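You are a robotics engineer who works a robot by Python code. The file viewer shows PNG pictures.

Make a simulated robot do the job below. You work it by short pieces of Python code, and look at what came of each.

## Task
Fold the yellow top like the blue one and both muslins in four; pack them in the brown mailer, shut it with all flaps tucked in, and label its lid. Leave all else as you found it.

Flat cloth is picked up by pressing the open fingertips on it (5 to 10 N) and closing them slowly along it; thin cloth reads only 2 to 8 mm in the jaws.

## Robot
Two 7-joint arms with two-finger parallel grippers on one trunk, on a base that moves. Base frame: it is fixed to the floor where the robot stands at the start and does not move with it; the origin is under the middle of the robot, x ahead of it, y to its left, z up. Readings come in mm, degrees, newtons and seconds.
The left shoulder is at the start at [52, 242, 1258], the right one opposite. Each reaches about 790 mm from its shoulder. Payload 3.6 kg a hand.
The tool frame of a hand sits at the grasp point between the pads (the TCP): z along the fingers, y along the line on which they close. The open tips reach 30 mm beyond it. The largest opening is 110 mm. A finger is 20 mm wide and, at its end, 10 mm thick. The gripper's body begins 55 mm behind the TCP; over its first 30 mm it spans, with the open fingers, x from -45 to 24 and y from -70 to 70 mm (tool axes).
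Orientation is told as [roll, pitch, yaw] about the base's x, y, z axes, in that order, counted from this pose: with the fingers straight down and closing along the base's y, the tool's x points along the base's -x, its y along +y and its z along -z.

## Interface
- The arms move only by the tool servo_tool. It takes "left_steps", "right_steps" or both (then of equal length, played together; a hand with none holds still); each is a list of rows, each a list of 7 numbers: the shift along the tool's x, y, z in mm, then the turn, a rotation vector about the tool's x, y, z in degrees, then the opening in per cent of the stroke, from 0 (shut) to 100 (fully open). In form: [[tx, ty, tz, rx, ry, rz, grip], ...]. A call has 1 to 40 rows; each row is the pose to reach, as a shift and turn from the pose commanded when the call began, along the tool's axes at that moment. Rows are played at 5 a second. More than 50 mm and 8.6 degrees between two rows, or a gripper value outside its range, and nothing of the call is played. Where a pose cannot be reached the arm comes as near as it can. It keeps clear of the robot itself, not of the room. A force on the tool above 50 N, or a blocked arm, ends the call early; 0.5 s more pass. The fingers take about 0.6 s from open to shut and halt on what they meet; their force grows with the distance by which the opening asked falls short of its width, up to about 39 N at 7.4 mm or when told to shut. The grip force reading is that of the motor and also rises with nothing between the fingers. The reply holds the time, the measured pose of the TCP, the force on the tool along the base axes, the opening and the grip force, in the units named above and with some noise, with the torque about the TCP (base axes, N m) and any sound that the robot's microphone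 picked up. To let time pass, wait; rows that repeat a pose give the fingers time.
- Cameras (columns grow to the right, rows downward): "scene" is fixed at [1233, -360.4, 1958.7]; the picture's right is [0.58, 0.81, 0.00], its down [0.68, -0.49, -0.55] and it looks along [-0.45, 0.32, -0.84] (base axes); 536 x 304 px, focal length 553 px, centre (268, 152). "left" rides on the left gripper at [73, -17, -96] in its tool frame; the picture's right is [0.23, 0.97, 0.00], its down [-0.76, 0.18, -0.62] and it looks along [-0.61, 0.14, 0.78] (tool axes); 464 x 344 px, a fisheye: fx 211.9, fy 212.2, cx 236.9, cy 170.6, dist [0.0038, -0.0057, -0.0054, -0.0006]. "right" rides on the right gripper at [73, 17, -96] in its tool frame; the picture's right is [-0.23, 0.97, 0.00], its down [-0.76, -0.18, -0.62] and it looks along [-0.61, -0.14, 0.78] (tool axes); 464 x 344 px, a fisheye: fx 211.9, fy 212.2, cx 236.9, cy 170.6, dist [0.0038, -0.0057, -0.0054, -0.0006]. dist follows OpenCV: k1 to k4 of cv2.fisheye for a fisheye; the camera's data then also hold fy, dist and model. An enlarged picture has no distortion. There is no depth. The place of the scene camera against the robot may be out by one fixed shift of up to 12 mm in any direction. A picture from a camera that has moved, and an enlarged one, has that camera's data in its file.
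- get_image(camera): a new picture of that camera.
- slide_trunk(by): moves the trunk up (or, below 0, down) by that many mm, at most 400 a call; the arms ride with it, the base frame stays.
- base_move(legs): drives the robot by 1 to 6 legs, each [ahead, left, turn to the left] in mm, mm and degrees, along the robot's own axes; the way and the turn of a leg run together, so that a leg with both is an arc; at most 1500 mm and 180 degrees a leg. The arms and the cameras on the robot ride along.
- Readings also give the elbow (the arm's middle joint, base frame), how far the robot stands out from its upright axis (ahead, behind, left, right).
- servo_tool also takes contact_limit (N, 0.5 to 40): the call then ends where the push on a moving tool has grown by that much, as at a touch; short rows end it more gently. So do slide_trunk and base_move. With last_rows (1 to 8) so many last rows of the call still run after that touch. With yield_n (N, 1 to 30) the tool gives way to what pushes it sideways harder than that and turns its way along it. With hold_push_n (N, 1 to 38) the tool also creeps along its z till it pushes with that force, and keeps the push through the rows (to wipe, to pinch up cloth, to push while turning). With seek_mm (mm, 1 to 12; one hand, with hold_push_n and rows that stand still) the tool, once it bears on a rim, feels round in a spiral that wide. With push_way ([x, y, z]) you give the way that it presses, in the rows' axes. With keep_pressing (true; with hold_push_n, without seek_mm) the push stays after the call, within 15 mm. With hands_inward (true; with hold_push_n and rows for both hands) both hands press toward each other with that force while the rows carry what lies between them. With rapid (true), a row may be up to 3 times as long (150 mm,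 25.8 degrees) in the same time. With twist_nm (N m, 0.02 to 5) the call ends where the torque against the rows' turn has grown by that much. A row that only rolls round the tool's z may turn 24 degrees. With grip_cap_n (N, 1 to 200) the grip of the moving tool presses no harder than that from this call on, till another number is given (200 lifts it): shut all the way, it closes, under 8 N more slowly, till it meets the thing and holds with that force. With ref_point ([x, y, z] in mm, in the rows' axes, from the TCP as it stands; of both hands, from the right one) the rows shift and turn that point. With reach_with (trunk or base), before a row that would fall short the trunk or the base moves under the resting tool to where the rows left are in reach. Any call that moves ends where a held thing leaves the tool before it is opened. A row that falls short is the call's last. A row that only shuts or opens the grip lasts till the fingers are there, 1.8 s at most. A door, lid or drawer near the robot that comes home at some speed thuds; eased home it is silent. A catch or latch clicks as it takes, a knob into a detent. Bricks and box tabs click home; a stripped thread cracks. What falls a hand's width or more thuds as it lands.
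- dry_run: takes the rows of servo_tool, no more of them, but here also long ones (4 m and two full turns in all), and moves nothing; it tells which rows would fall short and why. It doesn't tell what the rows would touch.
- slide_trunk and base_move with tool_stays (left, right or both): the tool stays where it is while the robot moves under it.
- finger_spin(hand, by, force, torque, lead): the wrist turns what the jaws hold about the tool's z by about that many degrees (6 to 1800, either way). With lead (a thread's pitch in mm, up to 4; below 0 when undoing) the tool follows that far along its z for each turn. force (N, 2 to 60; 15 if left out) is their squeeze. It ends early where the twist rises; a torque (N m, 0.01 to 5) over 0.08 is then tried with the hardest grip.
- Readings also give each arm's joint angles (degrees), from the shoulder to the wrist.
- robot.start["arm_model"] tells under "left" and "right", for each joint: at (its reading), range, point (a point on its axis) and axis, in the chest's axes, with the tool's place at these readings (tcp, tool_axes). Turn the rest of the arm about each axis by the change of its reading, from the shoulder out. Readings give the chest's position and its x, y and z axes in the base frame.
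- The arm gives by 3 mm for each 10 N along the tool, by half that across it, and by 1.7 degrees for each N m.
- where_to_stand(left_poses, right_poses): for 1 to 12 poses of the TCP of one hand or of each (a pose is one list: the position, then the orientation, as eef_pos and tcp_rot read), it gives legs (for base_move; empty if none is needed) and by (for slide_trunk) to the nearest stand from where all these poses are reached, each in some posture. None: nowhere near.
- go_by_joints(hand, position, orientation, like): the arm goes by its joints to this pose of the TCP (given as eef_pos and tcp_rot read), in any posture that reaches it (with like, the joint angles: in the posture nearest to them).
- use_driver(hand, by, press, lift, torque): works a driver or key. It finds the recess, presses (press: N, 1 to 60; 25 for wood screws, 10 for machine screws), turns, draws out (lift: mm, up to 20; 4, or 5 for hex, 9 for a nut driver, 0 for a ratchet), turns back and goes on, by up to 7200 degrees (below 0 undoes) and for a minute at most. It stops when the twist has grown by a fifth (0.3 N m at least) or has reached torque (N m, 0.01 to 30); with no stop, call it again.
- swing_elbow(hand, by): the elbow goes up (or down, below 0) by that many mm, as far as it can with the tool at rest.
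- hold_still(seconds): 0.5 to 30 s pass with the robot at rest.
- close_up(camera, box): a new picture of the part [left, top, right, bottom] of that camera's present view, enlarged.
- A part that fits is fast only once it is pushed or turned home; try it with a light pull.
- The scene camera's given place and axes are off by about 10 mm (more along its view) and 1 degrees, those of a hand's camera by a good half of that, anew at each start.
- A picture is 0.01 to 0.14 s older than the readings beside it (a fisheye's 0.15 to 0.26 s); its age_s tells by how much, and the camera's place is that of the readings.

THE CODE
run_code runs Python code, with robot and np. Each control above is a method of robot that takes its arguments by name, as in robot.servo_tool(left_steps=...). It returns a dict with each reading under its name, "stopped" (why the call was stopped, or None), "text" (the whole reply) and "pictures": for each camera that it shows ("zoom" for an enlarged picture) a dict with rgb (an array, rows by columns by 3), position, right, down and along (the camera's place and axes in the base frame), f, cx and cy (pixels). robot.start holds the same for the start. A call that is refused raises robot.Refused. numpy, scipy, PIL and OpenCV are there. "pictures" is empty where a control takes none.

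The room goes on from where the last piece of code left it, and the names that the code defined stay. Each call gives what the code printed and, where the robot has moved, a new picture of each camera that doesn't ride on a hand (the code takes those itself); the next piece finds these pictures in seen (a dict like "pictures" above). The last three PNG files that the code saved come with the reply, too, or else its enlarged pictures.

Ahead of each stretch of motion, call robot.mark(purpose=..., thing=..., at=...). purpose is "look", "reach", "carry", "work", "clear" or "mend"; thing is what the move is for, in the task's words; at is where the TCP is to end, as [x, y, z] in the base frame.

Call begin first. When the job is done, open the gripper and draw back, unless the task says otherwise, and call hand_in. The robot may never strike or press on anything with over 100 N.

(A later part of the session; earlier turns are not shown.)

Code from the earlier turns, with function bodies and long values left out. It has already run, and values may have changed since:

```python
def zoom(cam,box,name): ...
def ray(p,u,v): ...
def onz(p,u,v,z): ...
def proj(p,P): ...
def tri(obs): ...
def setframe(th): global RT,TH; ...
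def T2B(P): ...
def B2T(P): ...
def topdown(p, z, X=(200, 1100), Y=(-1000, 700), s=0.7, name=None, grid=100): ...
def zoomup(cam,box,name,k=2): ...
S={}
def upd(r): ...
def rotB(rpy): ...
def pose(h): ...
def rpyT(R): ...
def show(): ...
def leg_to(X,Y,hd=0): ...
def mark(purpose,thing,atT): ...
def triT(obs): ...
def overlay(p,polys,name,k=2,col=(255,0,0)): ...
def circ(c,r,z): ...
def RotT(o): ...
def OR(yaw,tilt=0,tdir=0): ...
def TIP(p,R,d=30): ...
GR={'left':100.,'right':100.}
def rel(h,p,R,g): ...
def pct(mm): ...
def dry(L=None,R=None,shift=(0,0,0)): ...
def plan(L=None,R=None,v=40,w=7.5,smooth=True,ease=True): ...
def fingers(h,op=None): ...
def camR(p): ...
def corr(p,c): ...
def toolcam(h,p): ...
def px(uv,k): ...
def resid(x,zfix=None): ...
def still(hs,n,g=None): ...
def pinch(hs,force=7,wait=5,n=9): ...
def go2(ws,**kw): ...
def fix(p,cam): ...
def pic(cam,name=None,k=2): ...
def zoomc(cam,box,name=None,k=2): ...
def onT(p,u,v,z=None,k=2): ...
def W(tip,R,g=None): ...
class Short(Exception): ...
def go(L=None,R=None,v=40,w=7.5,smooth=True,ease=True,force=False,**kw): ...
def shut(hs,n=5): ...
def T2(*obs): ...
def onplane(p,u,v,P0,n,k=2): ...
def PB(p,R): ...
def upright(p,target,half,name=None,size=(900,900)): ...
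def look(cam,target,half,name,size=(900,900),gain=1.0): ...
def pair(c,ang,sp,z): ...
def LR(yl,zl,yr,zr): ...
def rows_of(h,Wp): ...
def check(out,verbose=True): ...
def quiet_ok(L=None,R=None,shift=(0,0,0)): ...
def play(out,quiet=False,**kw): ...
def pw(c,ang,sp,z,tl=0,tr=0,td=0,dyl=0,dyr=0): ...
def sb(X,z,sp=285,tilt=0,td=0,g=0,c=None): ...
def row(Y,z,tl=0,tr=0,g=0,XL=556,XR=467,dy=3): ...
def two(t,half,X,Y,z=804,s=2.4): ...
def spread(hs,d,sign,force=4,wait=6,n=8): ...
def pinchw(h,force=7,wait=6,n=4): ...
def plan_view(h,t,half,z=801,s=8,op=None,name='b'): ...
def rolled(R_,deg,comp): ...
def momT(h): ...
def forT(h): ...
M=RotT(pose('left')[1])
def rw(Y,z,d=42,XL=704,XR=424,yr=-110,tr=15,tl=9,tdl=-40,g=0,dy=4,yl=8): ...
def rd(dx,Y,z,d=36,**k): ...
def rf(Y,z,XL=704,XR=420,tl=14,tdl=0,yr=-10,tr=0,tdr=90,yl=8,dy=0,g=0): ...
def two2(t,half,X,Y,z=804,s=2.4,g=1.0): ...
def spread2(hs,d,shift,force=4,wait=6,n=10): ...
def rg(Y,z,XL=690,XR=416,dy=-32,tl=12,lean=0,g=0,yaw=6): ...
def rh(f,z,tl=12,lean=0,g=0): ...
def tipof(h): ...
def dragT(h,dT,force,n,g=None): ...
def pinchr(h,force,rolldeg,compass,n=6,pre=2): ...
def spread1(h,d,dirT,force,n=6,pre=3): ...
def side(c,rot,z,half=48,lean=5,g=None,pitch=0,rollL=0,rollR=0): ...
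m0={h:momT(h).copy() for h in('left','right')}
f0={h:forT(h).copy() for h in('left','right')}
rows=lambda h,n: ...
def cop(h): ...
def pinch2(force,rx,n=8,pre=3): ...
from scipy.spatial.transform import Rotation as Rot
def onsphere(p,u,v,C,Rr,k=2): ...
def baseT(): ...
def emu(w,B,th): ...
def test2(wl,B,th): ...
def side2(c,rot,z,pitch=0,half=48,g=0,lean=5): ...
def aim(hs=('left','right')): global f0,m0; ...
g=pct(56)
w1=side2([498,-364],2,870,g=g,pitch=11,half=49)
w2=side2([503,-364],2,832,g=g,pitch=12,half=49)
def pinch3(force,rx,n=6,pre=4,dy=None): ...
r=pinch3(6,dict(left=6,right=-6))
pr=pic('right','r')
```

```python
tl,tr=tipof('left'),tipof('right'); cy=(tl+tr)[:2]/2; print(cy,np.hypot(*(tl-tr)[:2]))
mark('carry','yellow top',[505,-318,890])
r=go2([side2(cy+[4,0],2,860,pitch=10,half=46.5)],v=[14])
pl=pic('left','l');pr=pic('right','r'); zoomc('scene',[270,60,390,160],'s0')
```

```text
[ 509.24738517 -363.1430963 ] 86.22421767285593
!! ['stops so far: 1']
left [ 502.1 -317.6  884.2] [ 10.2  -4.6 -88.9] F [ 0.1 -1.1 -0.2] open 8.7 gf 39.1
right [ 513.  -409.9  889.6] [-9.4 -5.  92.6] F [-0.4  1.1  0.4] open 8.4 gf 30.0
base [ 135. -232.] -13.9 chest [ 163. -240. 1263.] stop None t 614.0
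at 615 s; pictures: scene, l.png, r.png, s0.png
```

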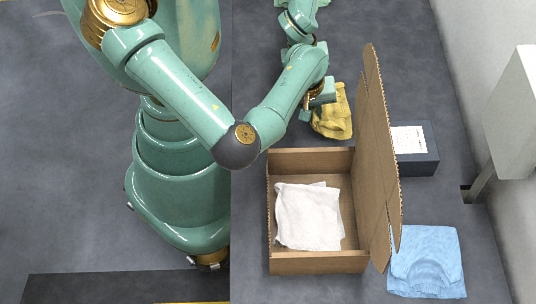

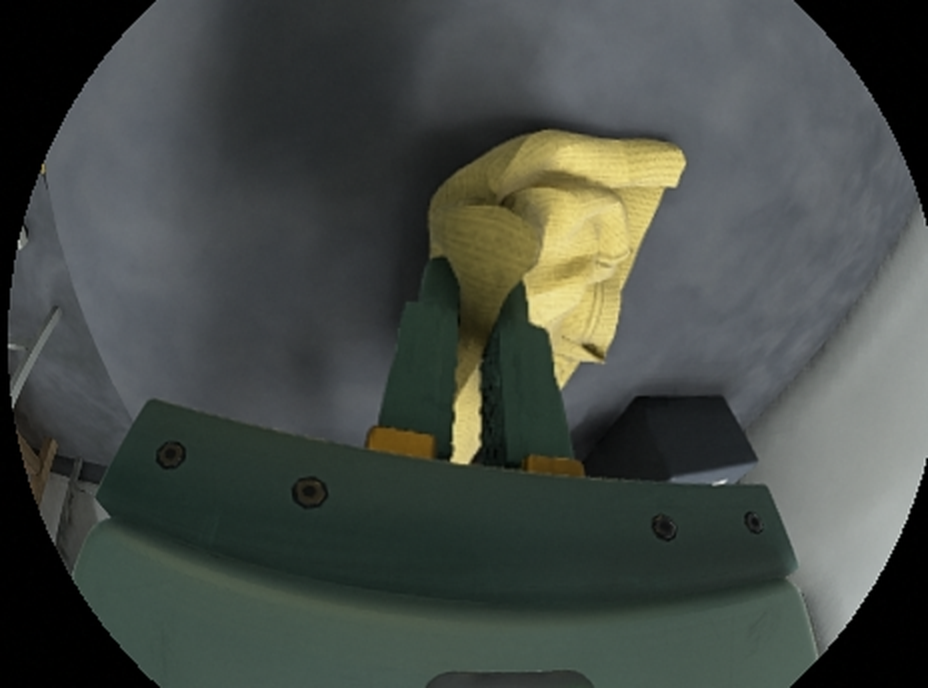

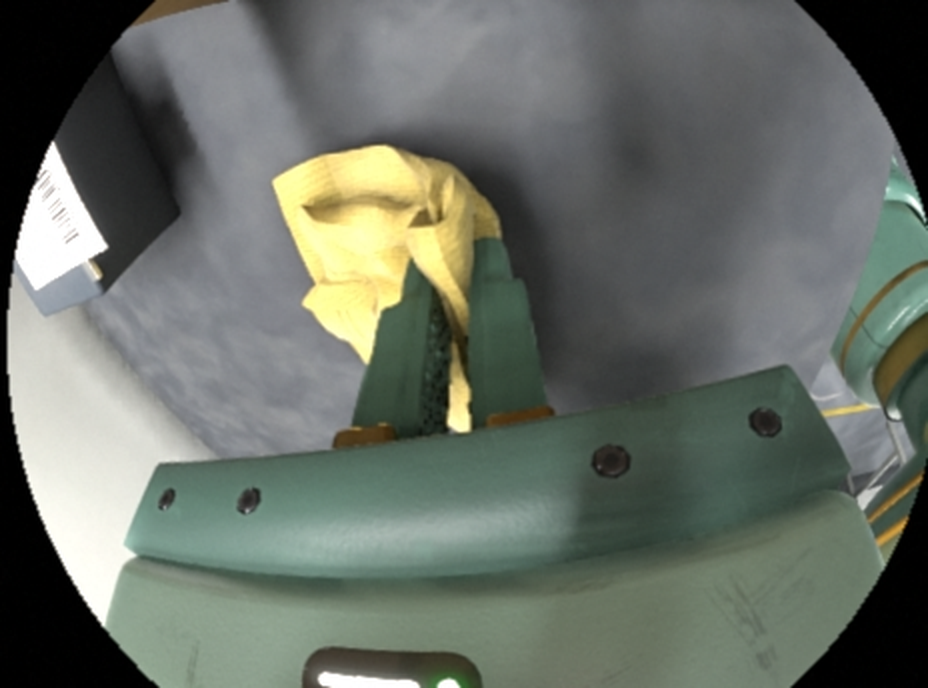

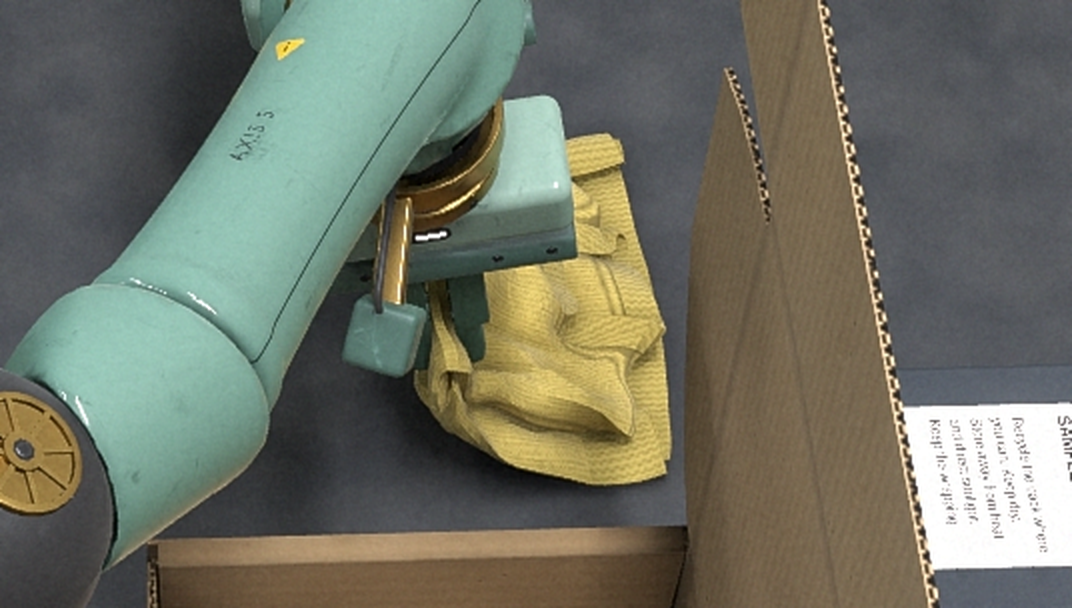

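```python
mark('carry','yellow top',[445,-605,870])
r=go2([side2([520,-363],2,920,pitch=13,half=46.5),side2([510,-370],0,1060,pitch=16,half=46.5)],v=[18,26])
pl=pic('left','l0');pr=pic('right','r0')
r=robot.base_move(legs=[[0,0,-28]]); upd(r); print(r['stopped'],baseT())
for h in('left','right'): print(h,tipof(h),B2T(S[h+'_elbow']))
pl=pic('left','l');pr=pic('right','r'); zoomc('scene',[220,40,380,200],'s0')
```

```text
!! ['stops so far: 1']
left [ 498.6 -324.6 1086.5] [ 15.9  -4.4 -91.3] F [ 0.1 -0.4 -0.1] open 8.7 gf 38.7
right [ 504.6 -414.2 1091.1] [-16.2  -4.6  91.5] F [-0.4  1.   0.1] open 8.4 gf 29.7
base [ 135. -232.] -13.9 chest [ 163. -240. 1263.] stop None t 617.0
None (array([ 134.56681948, -229.7256431 ]), -42.0)
left [ 419.9535723  -491.05651    1057.26547822] [ 594.35660898 -259.02324483 1252.8       ]
right [ 384.5966168  -568.61842223 1062.19859073] [ 103.78990714 -744.18993891 1238.        ]
at 621 s; pictures: scene, l.png, r.png, s0.png
```

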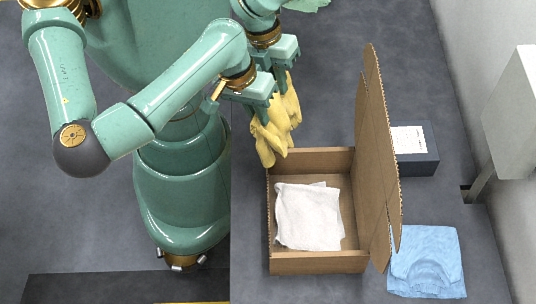

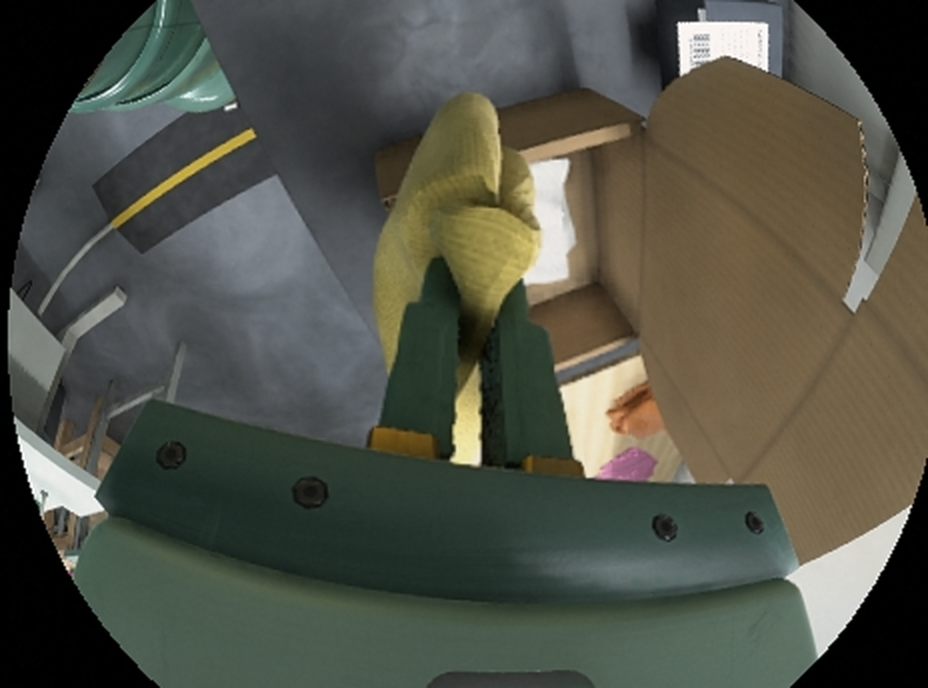

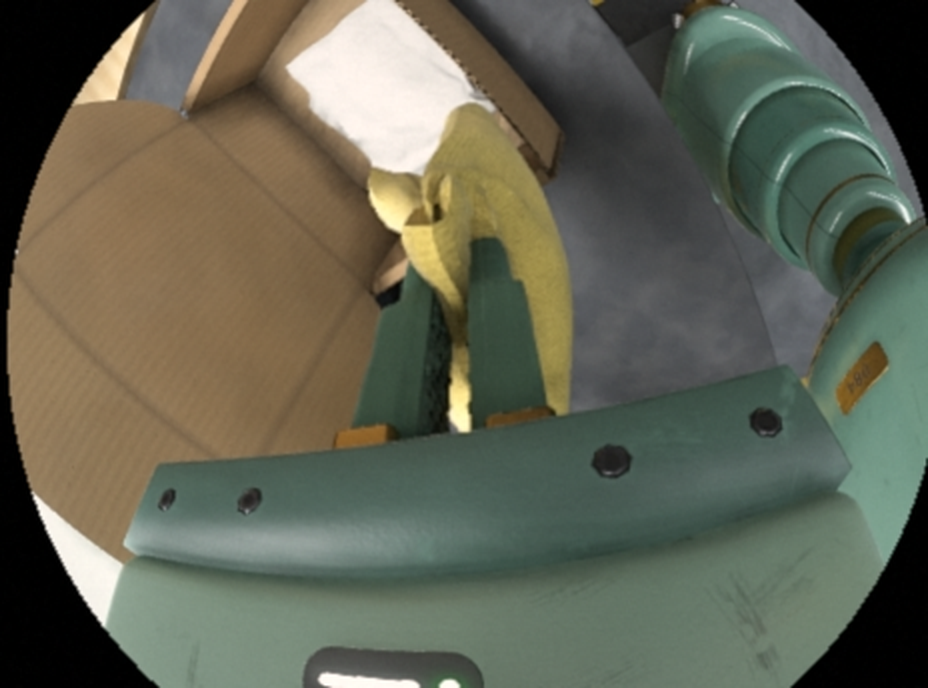

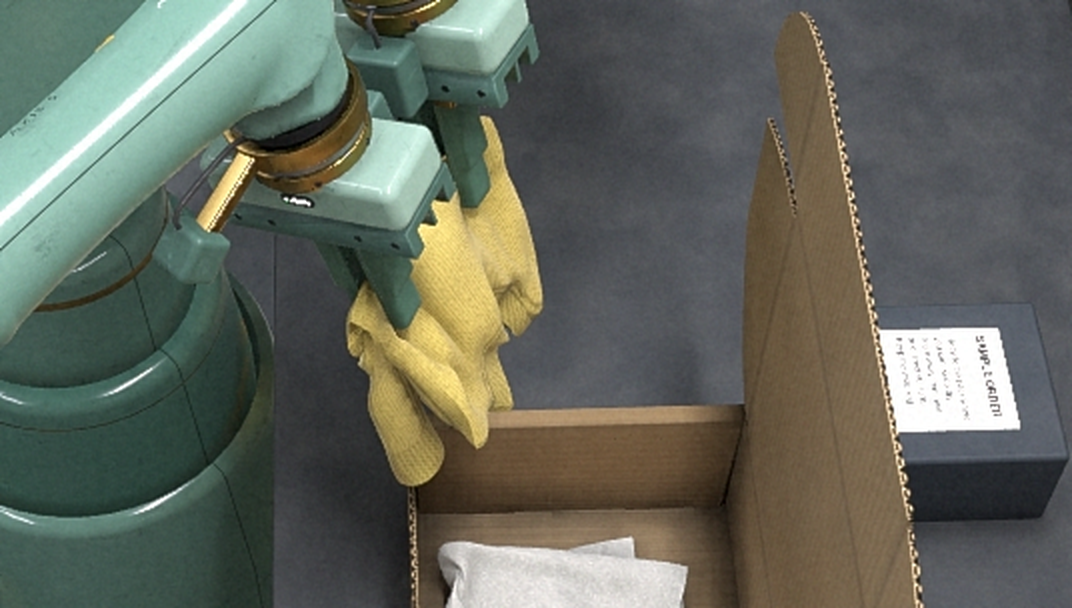

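```python
Yb=-659; H=46.5
ws=[side2([465,-600],-13,1060,pitch=17,half=H),side2([512,Yb+4],0,1040,pitch=19,half=H),side2([542,Yb],0,985,pitch=21,half=H),side2([555,Yb],0,938,pitch=23,half=H),side2([551,Yb],0,919,pitch=22,half=H),side2([526,Yb],0,899,pitch=18,half=H)]
r=go2(ws,v=[26,24,18,14,9,11])
pl=pic('left','l');pr=pic('right','r');ps=zoomc('scene',[240,110,400,290],'s0')
```

```text
!! ['stops so far: 1']
left [ 512.4 -611.   924.6] [ 18.2  -4.5 -91.6] F [ 0.2 -1.   0.1] open 8.7 gf 39.2
right [ 521.1 -706.6  930.1] [-18.3  -4.6  91.5] F [-0.3  1.6  0.2] open 8.1 gf 28.8
base [ 135. -230.] -41.9 chest [ 156. -254. 1264.] stop None t 625.5
at 626 s; pictures: scene, l.png, r.png, s0.png
```

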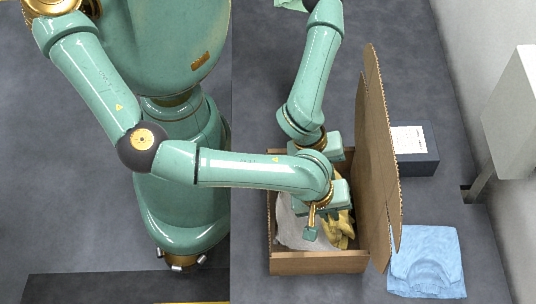

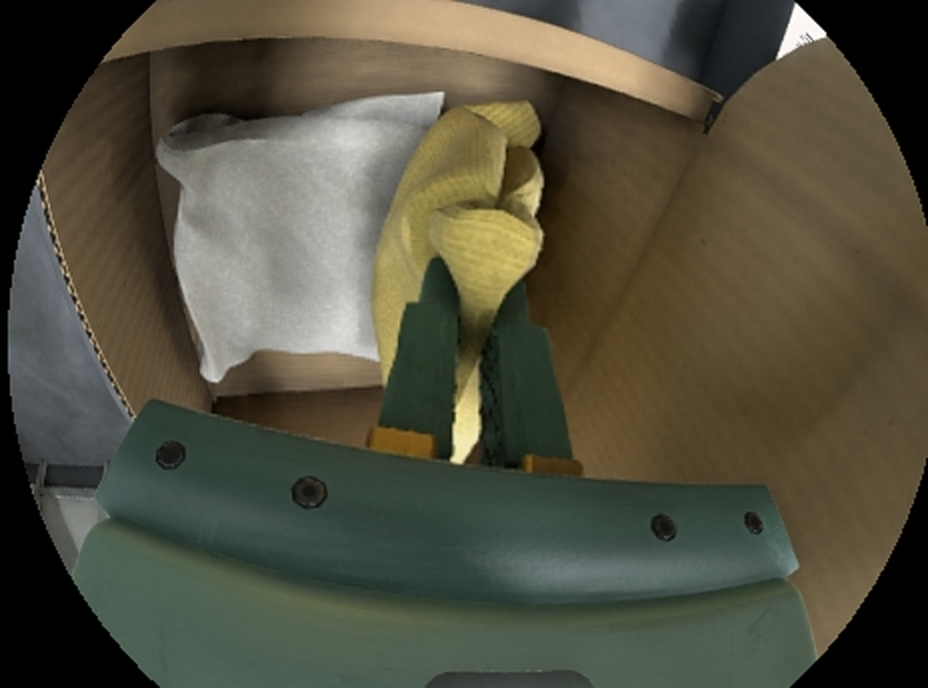

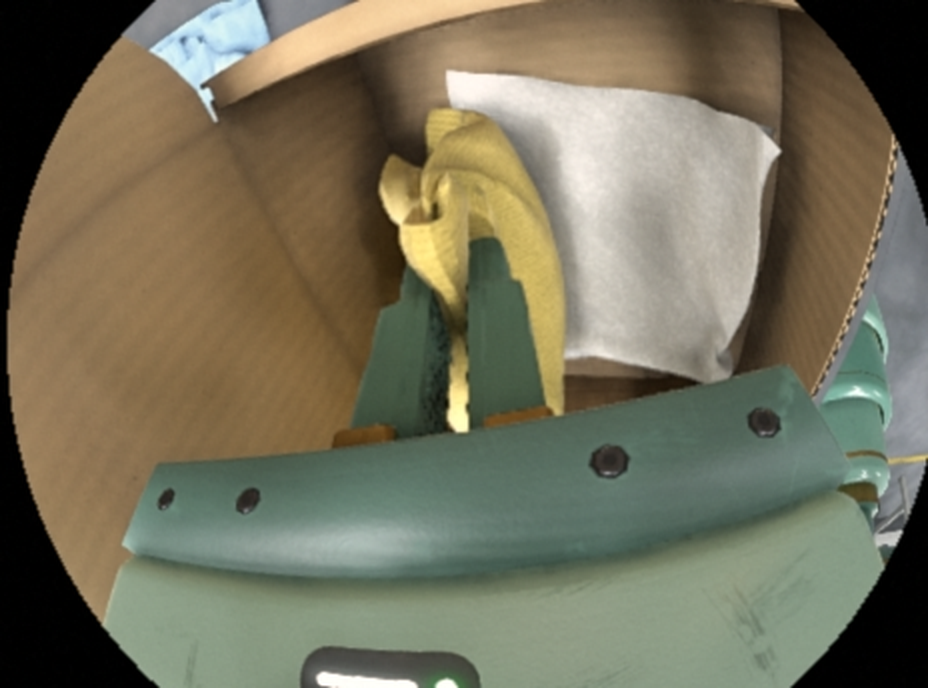

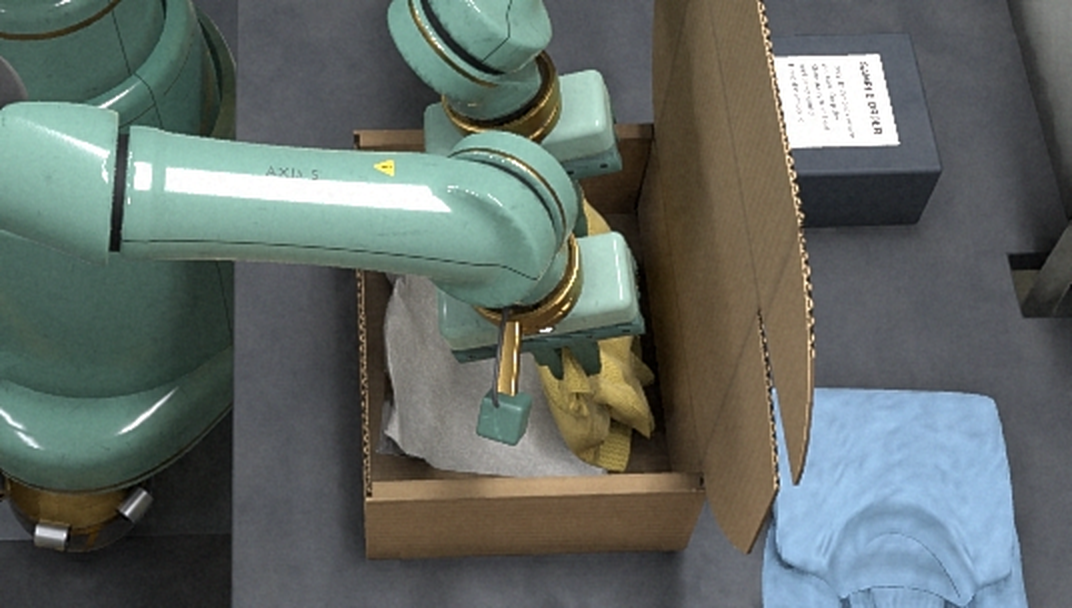

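```python
ws=[side2([495,Yb],0,877,pitch=13,half=H),side2([470,Yb],0,850,pitch=8,half=H)]
r=go2(ws,v=[12,11])
r=go2([side2([458,Yb],0,830,pitch=5,half=H)],v=[5],contact_limit=5)
pl=pic('left','l');pr=pic('right','r');ps=zoomc('scene',[240,110,400,290],'s0')
```

```text
!! ['stops so far: 1']
left [ 461.6 -612.   878. ] [  7.8  -5.1 -90.5] F [-0.4 -1.1  0. ] open 8.4 gf 39.1
right [ 470.8 -706.9  882.2] [-7.8 -5.2 90.9] F [-0.1  0.8  0.4] open 8.1 gf 28.7
base [ 135. -230.] -41.9 chest [ 156. -254. 1264.] stop None t 627.7
!! ['stops so far: 1']
left [ 450.2 -610.9  857.2] [  5.2  -4.9 -90.5] F [-0.2 -1.2  1.6] open 8.4 gf 39.4
right [ 459.4 -706.8  862.3] [-5.  -5.1 90.2] F [-0.1  1.2  0.4] open 8.1 gf 28.7
base [ 135. -230.] -41.9 chest [ 156. -254. 1264.] stop None t 629.3
at 630 s; pictures: scene, l.png, r.png, s0.png
```

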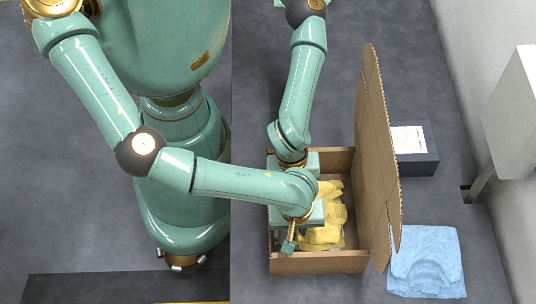

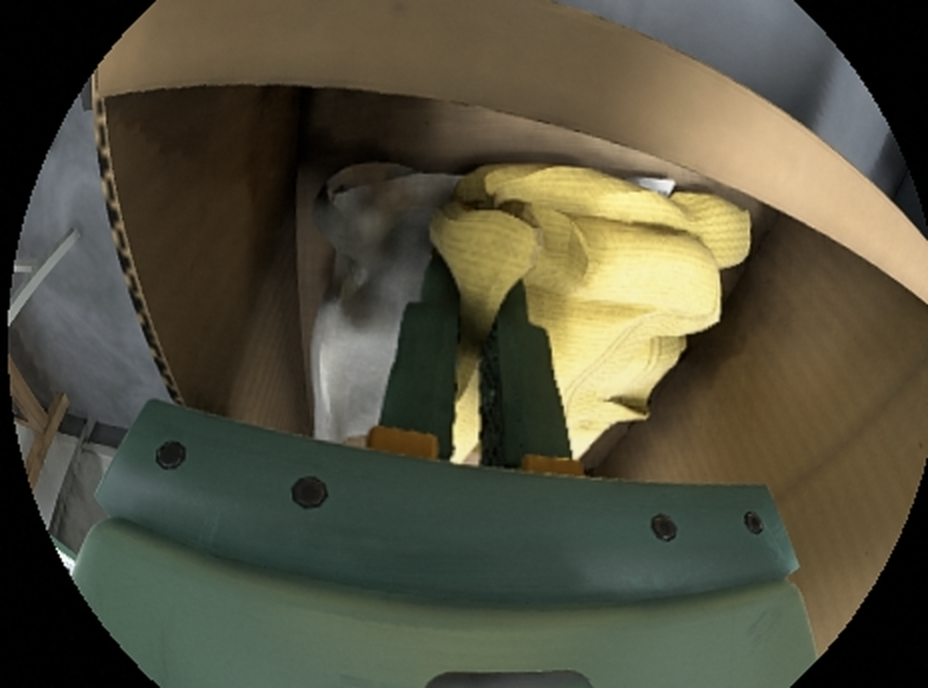

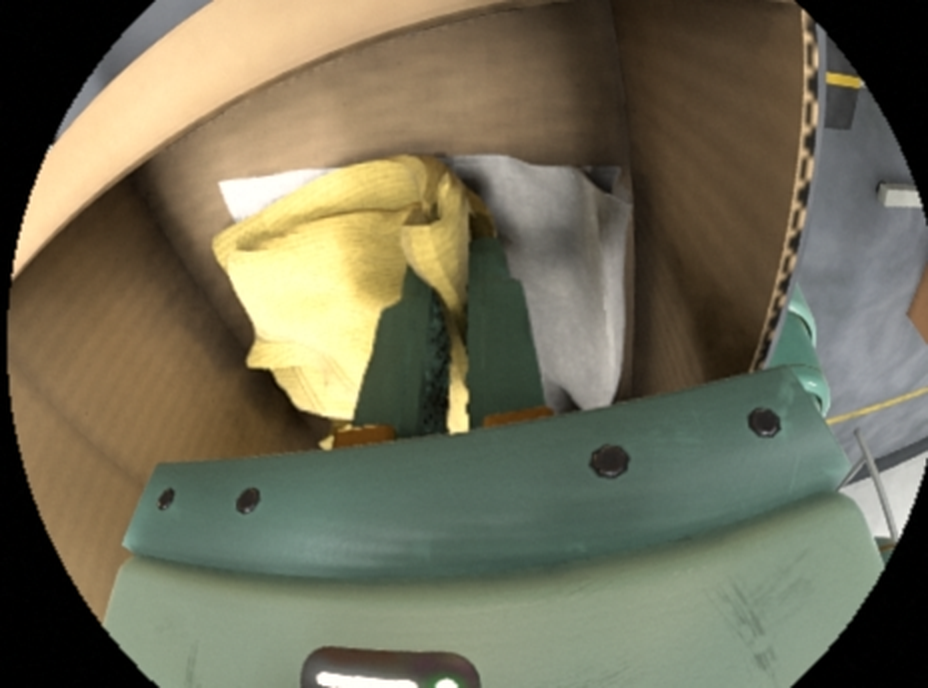

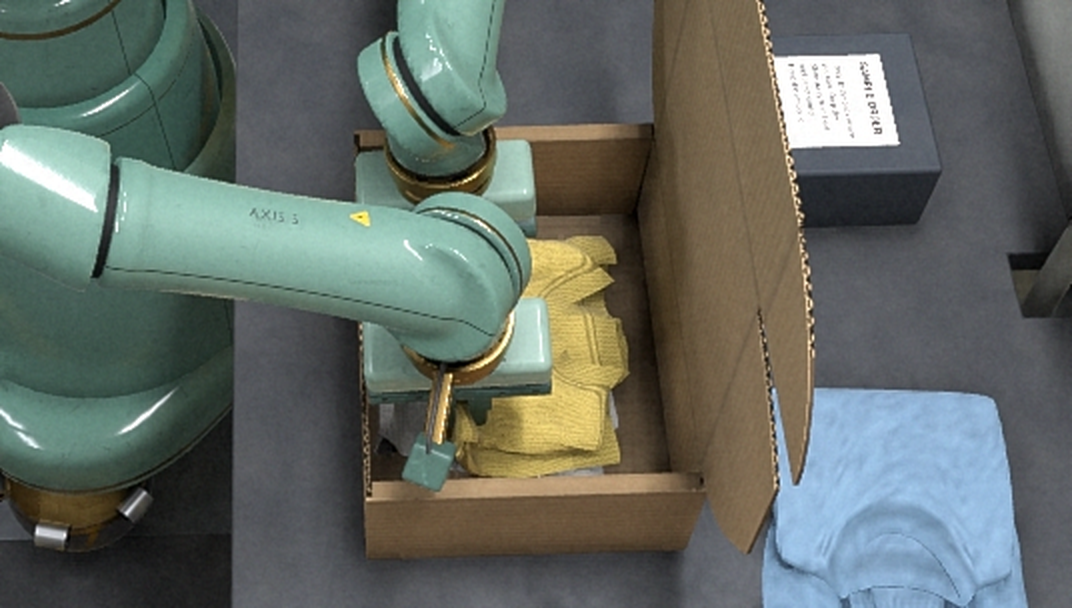

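```python
mark('clear','yellow top',[440,-605,965])
g=pct(38)
ws=[side2([444,Yb],0,835,pitch=3,g=g,half=H),side2([437,Yb],0,840,pitch=2,g=g,half=H),side2([436,Yb],0,885,pitch=2,g=g,half=H),side2([440,Yb+12],0,940,g=g,pitch=4,half=48)]
r=go2(ws,v=[4,4,16,28])
pl=pic('left','l');pr=pic('right','r');ps=zoomc('scene',[240,110,400,290],'s0')
```

```text
!! ['stops so far: 1']
left [ 433.4 -597.5  966.9] [  3.8  -5.  -90.5] F [-0.1 -0.6  0.2] open 36.7 gf 0.1
right [ 442.4 -696.1  971.4] [-3.8 -5.  90.4] F [0.2 0.3 0.8] open 37.0 gf 0.1
base [ 135. -230.] -41.9 chest [ 156. -254. 1264.] stop None t 633.0
at 633 s; pictures: scene, l.png, r.png, s0.png
```

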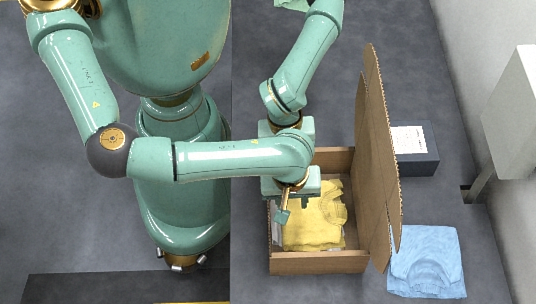

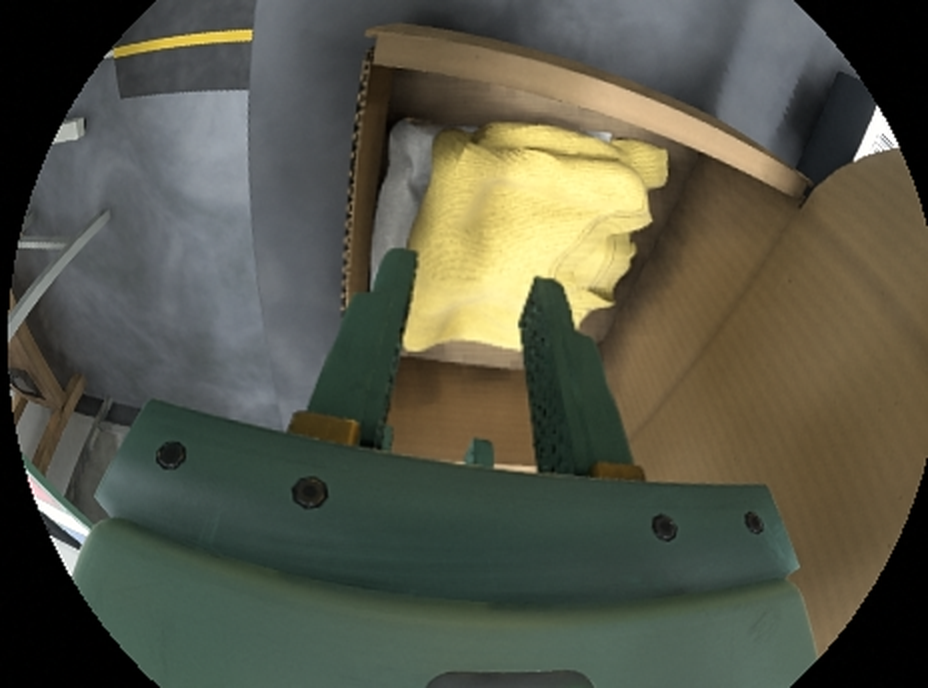

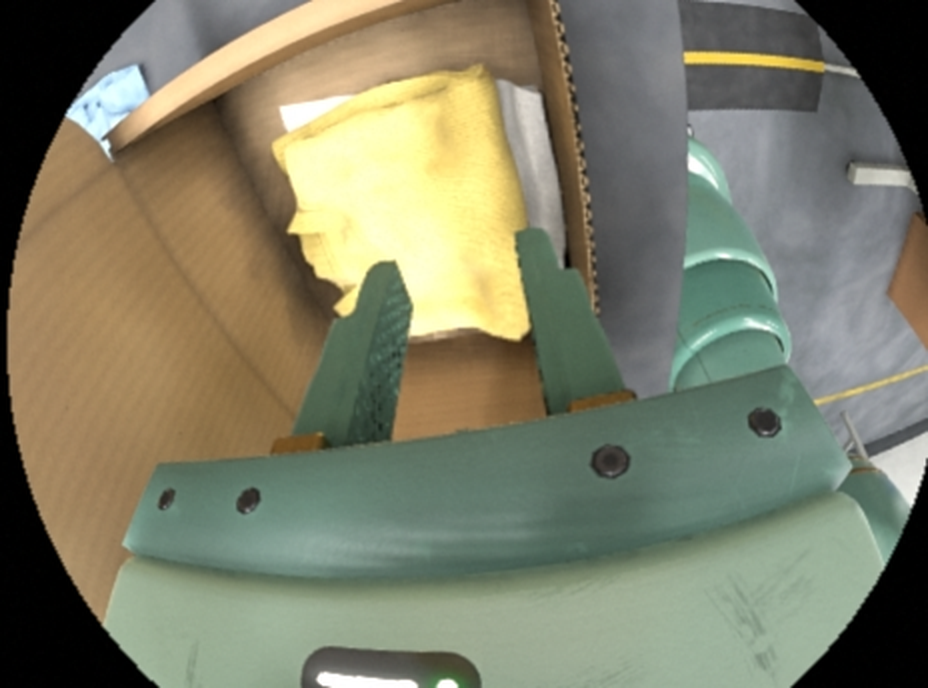

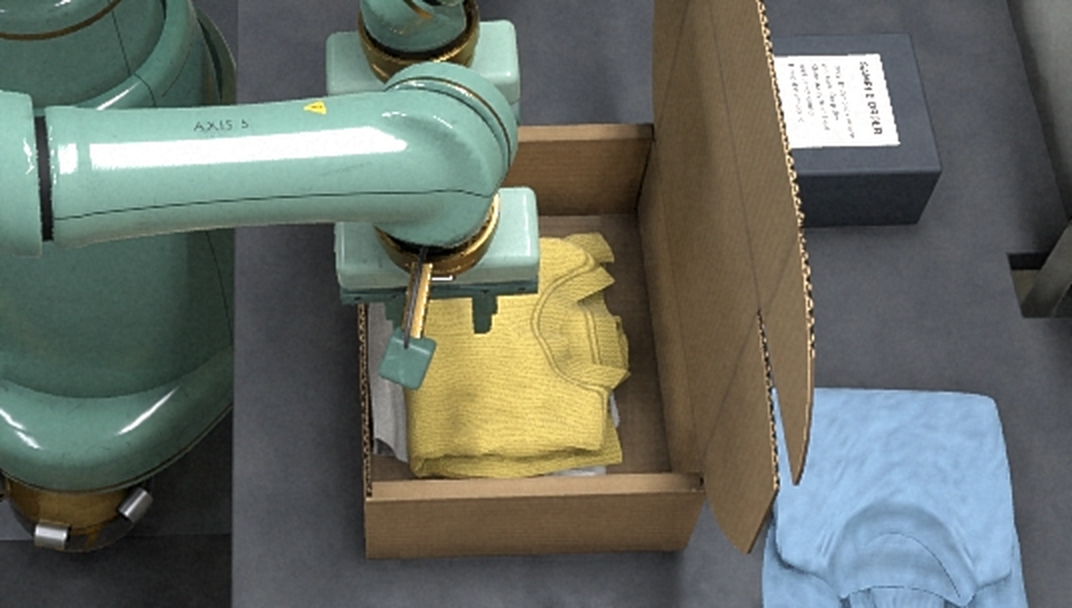

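```python
for th in (-14,-8,0):
    w=side2([490,-260],0,810,g=pct(56),pitch=8); w0=side2([485,-260],0,900,g=pct(56),pitch=8)
    print(th,test2([w0,w],(135,-230),th)[:120])
    Lw=[W([450,-250,960],OR(250,5,0)),W([516,100,900],OR(180,0,0)),W([516,100,803],OR(180)),W([530,-80,803],OR(225)),W([545,-260,803],OR(270))]
    print('   ',quiet_ok([emu(x,(135,-230),th) for x in Lw[:3]],None)[:120],quiet_ok([emu(x,(135,-230),th) for x in (Lw[0],Lw[3],Lw[4])],None)[:120])
```

```text
-14 ok
    left hand would fall short: (row 11: joint 4 at its end (1 is at the shoulder); short by 20.0 mm and 3.0 degrees of 21 ok
-8 ok
    ok ok
0 ok
    ok ok
at 633 s; pictures: scene
```

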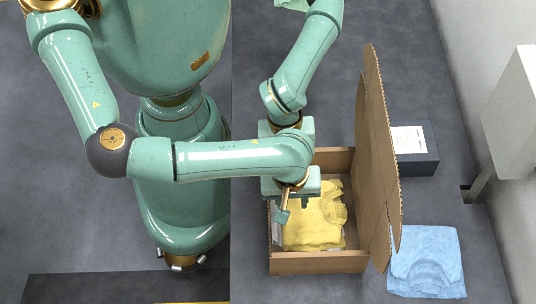

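```python
mark('reach','green muslin',[510,100,930])
r=go2([side2([365,-505],-32,945,g=pct(56),pitch=4,half=54)],v=[32])
r=robot.base_move(legs=[[0,0,38]]); upd(r); print(r['stopped'],baseT())
tr=tipof('right'); pR,RR=pose('right')
Rw=side2([480,-350],0,935,g=pct(56),pitch=4)[1]
r=go(L=[W([500,-100,945],OR(235,6,0),pct(75)),W([505,100,905],OR(180,8,0),pct(90))],R=[W((tr+Rw[0]-[0,0,30])/2,RR,pct(56)),Rw],v=42)
pl=pic('left','l')
topdown(pl,812,X=(400,650),Y=(-20,230),s=3.4,name='tl',grid=50)
```

```text
!! ['stops so far: 1']
left [ 388.4 -457.6  972. ] [   4.2   -5.1 -122.1] F [-0.  -0.5  0. ] open 54.6 gf 0.1
right [ 337.4 -550.8  976.2] [-4.3 -4.9 58.4] F [0.1 0.7 0.4] open 57.1 gf 0.0
base [ 135. -230.] -41.9 chest [ 156. -254. 1264.] stop None t 635.1
None (array([ 131.04064452, -234.15464865]), -3.700000000000003)
!! ['stops so far: 1']
left [501.3 100.1 934.7] [   0.     7.9 -179.8] F [ 0.3 -0.6  0.2] open 89.6 gf 0.0
right [ 480.9 -396.7  967.9] [-4.2 -5.2 90.3] F [-0.3  0.6  0.6] open 57.1 gf 0.0
base [ 131. -234.] -3.8 chest [ 164. -234. 1263.] stop None t 641.2
at 641 s; pictures: scene, l.png, tl.png
```

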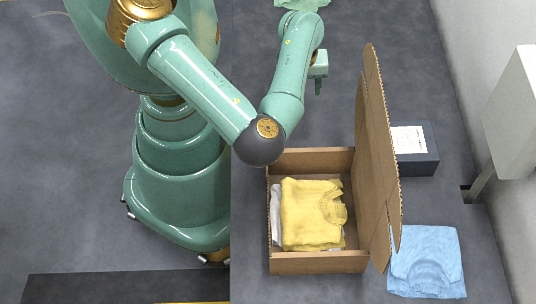

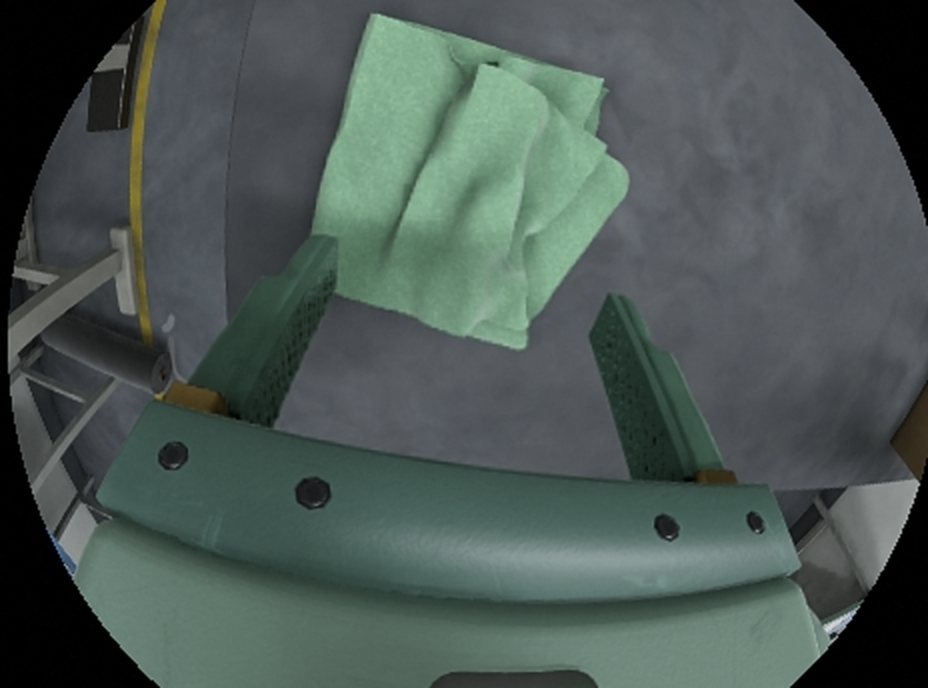

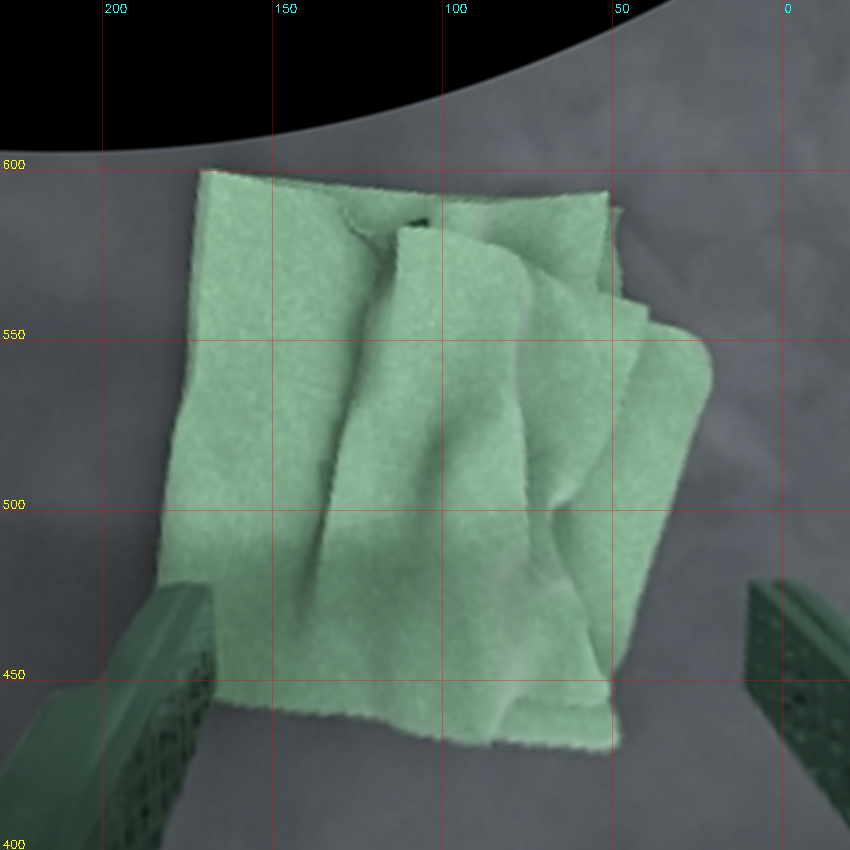

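```python
g=pct(68); R0=OR(174)
r=go(L=[W([516,117,850],R0,g),W([516,117,812],R0,g)],v=[22,14])
p,R=pose('left'); M=RotT(R)
N=22; rws=[[0,0,0,0,0,0,g]]*3
sm=lambda s:s*s*(3-2*s)
for i in range(1,N+1):
    s=i/N; a=96*sm(min(1,s/0.85))*0.5+96*min(1,s/0.85)*0.5; d=np.array([16,-377,0])*sm(s)
    sh=M.T@d; rv=M.T@np.array([0,0,a])
    rws.append([float(x) for x in (*sh,*rv,g)])
print(robot.dry_run(left_steps=rws)['text'][:300])
```

```text
DRY: left hand would fall short: row 22, 23, 24, 25, 26, 27, 28 (row 22: joint 5, 7 at its end (1 is at the shoulder); short by 4.0 mm and 7.0 degrees; another posture of the arm reaches the last pose; with reach_with the robot looks for a place from which the rows are in reach) (of 28 rows)
Traceback (most recent call last):
  File "code256", line 2, in <module>
    r=go(L=[W([516,117,850],R0,g),W([516,117,812],R0,g)],v=[22,14])
  File "code31", line 12, in go
    if not force and not check(out): raise Short()
                                     ^^^^^^^^^^^^^
Short
at 641 s; pictures: scene
```

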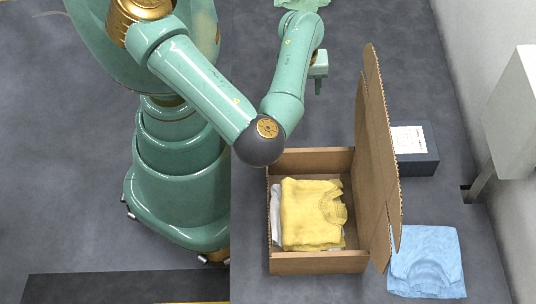

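```python
import types
names=set()
for k,v in list(globals().items()):
    if isinstance(v,types.FunctionType) and v.__globals__ is globals():
        cs=[v.__code__]+[c for c in v.__code__.co_consts if isinstance(c,types.CodeType)]
        for c_ in cs:
            for n_ in c_.co_names:
                if n_ in globals() and not callable(globals()[n_]) and not isinstance(globals()[n_],types.ModuleType): names.add((n_,k))
from collections import defaultdict
dd=defaultdict(list)
for n_,k in names: dd[n_].append(k)
print(dict(dd)); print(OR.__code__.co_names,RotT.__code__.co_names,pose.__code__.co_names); print(R0)
```

```text
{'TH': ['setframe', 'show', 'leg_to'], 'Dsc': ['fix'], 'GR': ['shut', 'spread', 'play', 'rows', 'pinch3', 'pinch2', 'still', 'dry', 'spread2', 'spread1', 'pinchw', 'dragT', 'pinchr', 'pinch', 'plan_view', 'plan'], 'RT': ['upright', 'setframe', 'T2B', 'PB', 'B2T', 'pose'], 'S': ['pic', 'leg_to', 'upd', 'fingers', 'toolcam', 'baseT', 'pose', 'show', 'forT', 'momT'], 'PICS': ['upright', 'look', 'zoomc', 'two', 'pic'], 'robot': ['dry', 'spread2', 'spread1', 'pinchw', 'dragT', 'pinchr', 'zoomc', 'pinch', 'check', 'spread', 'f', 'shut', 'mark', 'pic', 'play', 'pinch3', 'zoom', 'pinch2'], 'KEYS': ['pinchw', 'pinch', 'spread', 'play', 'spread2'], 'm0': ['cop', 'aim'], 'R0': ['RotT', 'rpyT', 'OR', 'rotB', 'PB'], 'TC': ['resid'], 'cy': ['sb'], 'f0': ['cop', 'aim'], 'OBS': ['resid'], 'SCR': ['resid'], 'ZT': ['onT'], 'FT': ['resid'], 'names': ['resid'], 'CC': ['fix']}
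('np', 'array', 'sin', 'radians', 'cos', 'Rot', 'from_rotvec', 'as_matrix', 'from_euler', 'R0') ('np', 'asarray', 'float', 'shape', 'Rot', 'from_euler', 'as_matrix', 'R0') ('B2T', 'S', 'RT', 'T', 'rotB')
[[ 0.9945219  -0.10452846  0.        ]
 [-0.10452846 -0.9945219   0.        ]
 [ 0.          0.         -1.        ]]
at 641 s; pictures: none, as the robot has not moved
```

```python
R0=np.diag([-1.,1,-1]); print(tipof('left'),RotT(pose('left')[1]).round(2))
g=pct(68); Rg=OR(174)
r=go(L=[W([516,117,850],Rg,g),W([516,117,812],Rg,g)],v=[22,14])
p,R=pose('left'); M=RotT(R)
N=22; rws=[[0,0,0,0,0,0,g]]*3
sm=lambda s:s*s*(3-2*s)
for i in range(1,N+1):
    s=i/N; a=96*sm(min(1,s/0.85))*0.5+96*min(1,s/0.85)*0.5; d=np.array([16,-377,0])*sm(s)
    sh=M.T@d; rv=M.T@np.array([0,0,a])
    rws.append([float(x) for x in (*sh,*rv,g)])
print(robot.dry_run(left_steps=rws)['text'][:300])
pl=pic('left','l')
```

```text
[505.42619033 100.16065334 904.9847161 ] [[ 0.99  0.    0.14]
 [ 0.   -1.    0.  ]
 [ 0.14  0.   -0.99]]
!! ['stops so far: 1']
left [516.6 116.3 841.9] [  0.2   0.2 173.7] F [ 0.3 -0.6  0.2] open 67.8 gf 0.1
right [ 480.9 -396.7  967.9] [-4.2 -5.2 90.3] F [-0.3  0.5  0.4] open 57.1 gf 0.0
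base [ 131. -234.] -3.8 chest [ 164. -234. 1263.] stop None t 642.9
every row is in reach
at 643 s; pictures: scene, l.png
```

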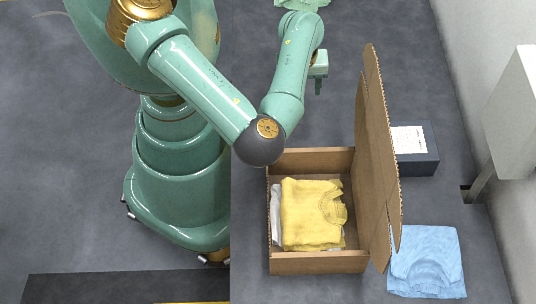

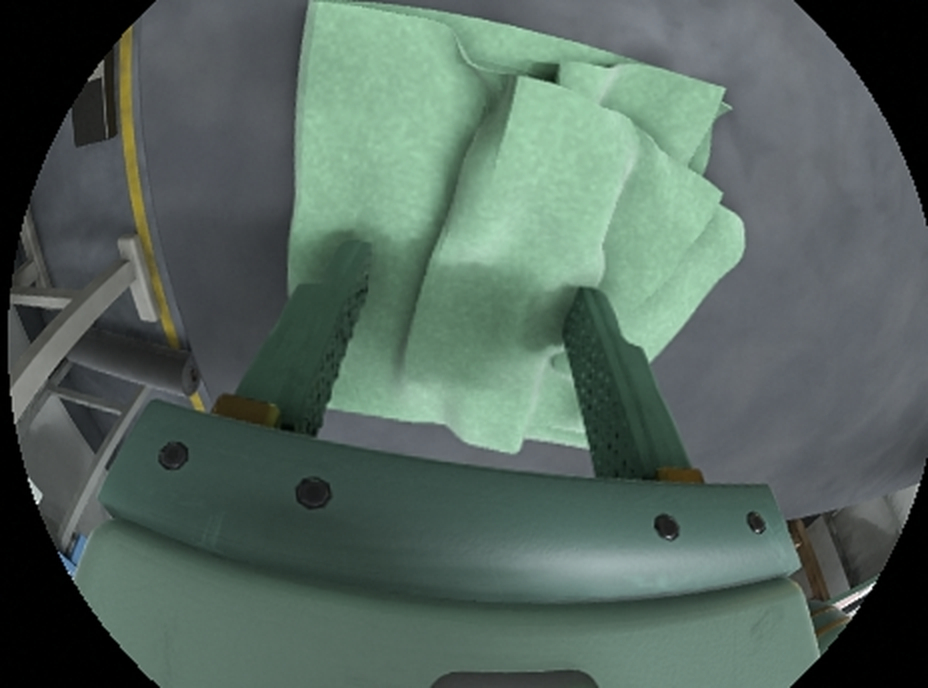

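```python
mark('carry','green muslin',[532,-260,833])
aim(('left',))
r=dragT('left',[0,0,0],6,6); show(); print(cop('left'))
```

```text
left [516.2 116.3 831.8] [  0.2   0.3 173.7] F [ 0.6 -0.8  2.3] open 67.8 gf 0.0
right [ 480.8 -396.9  967.9] [-4.2 -5.2 90.3] F [-0.3  0.5  0.6] open 57.1 gf 0.0
base [ 131. -234.] -3.8 chest [ 164. -235. 1263.] stop None t 644.5
{'F': array([ 0.3,  0.2, -2.1]), 'y': np.float64(20.3), 'x': np.float64(-3.5), 'yT': array([-0.11, -0.99,  0.  ])}
at 645 s; pictures: scene
```

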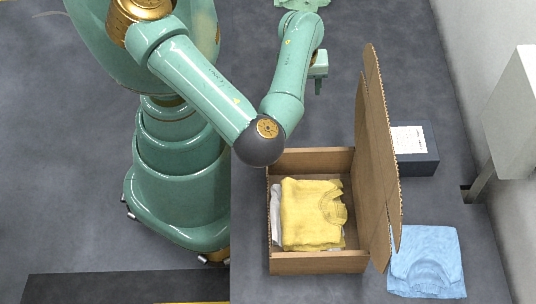

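```python
p,R=pose('left'); M=RotT(R)
rws=[[0,0,0,-0.3,0,0,g]]*2
for i in range(1,N+1):
    s=i/N; a=96*sm(min(1,s/0.85))*0.5+96*min(1,s/0.85)*0.5; d=np.array([16,-377,0])*sm(s)
    sh=M.T@d; rv=(Rot.from_rotvec(np.radians(M.T@np.array([0,0,a])))*Rot.from_rotvec(np.radians([-0.3,0,0]))).as_rotvec(degrees=True)
    rws.append([float(x) for x in (*sh,*rv,g)])
r=robot.servo_tool(left_steps=rws,hold_push_n=5); upd(r); show()
pl=pic('left','l'); pr=pic('right','r')
topdown(pl,808,X=(420,670),Y=(-390,-140),s=3.4,name='tl',grid=50)
```

```text
left [ 532.2 -260.4  831.7] [  0.2   0.7 -90.4] F [0.1 0.8 4.2] open 67.8 gf 0.0
right [ 480.8 -396.7  967.8] [-4.2 -5.2 90.3] F [-0.4  0.4  0.1] open 57.1 gf 0.1
base [ 131. -234.] -3.8 chest [ 164. -235. 1263.] stop None t 649.8
at 650 s; pictures: scene, l.png, r.png, tl.png
```

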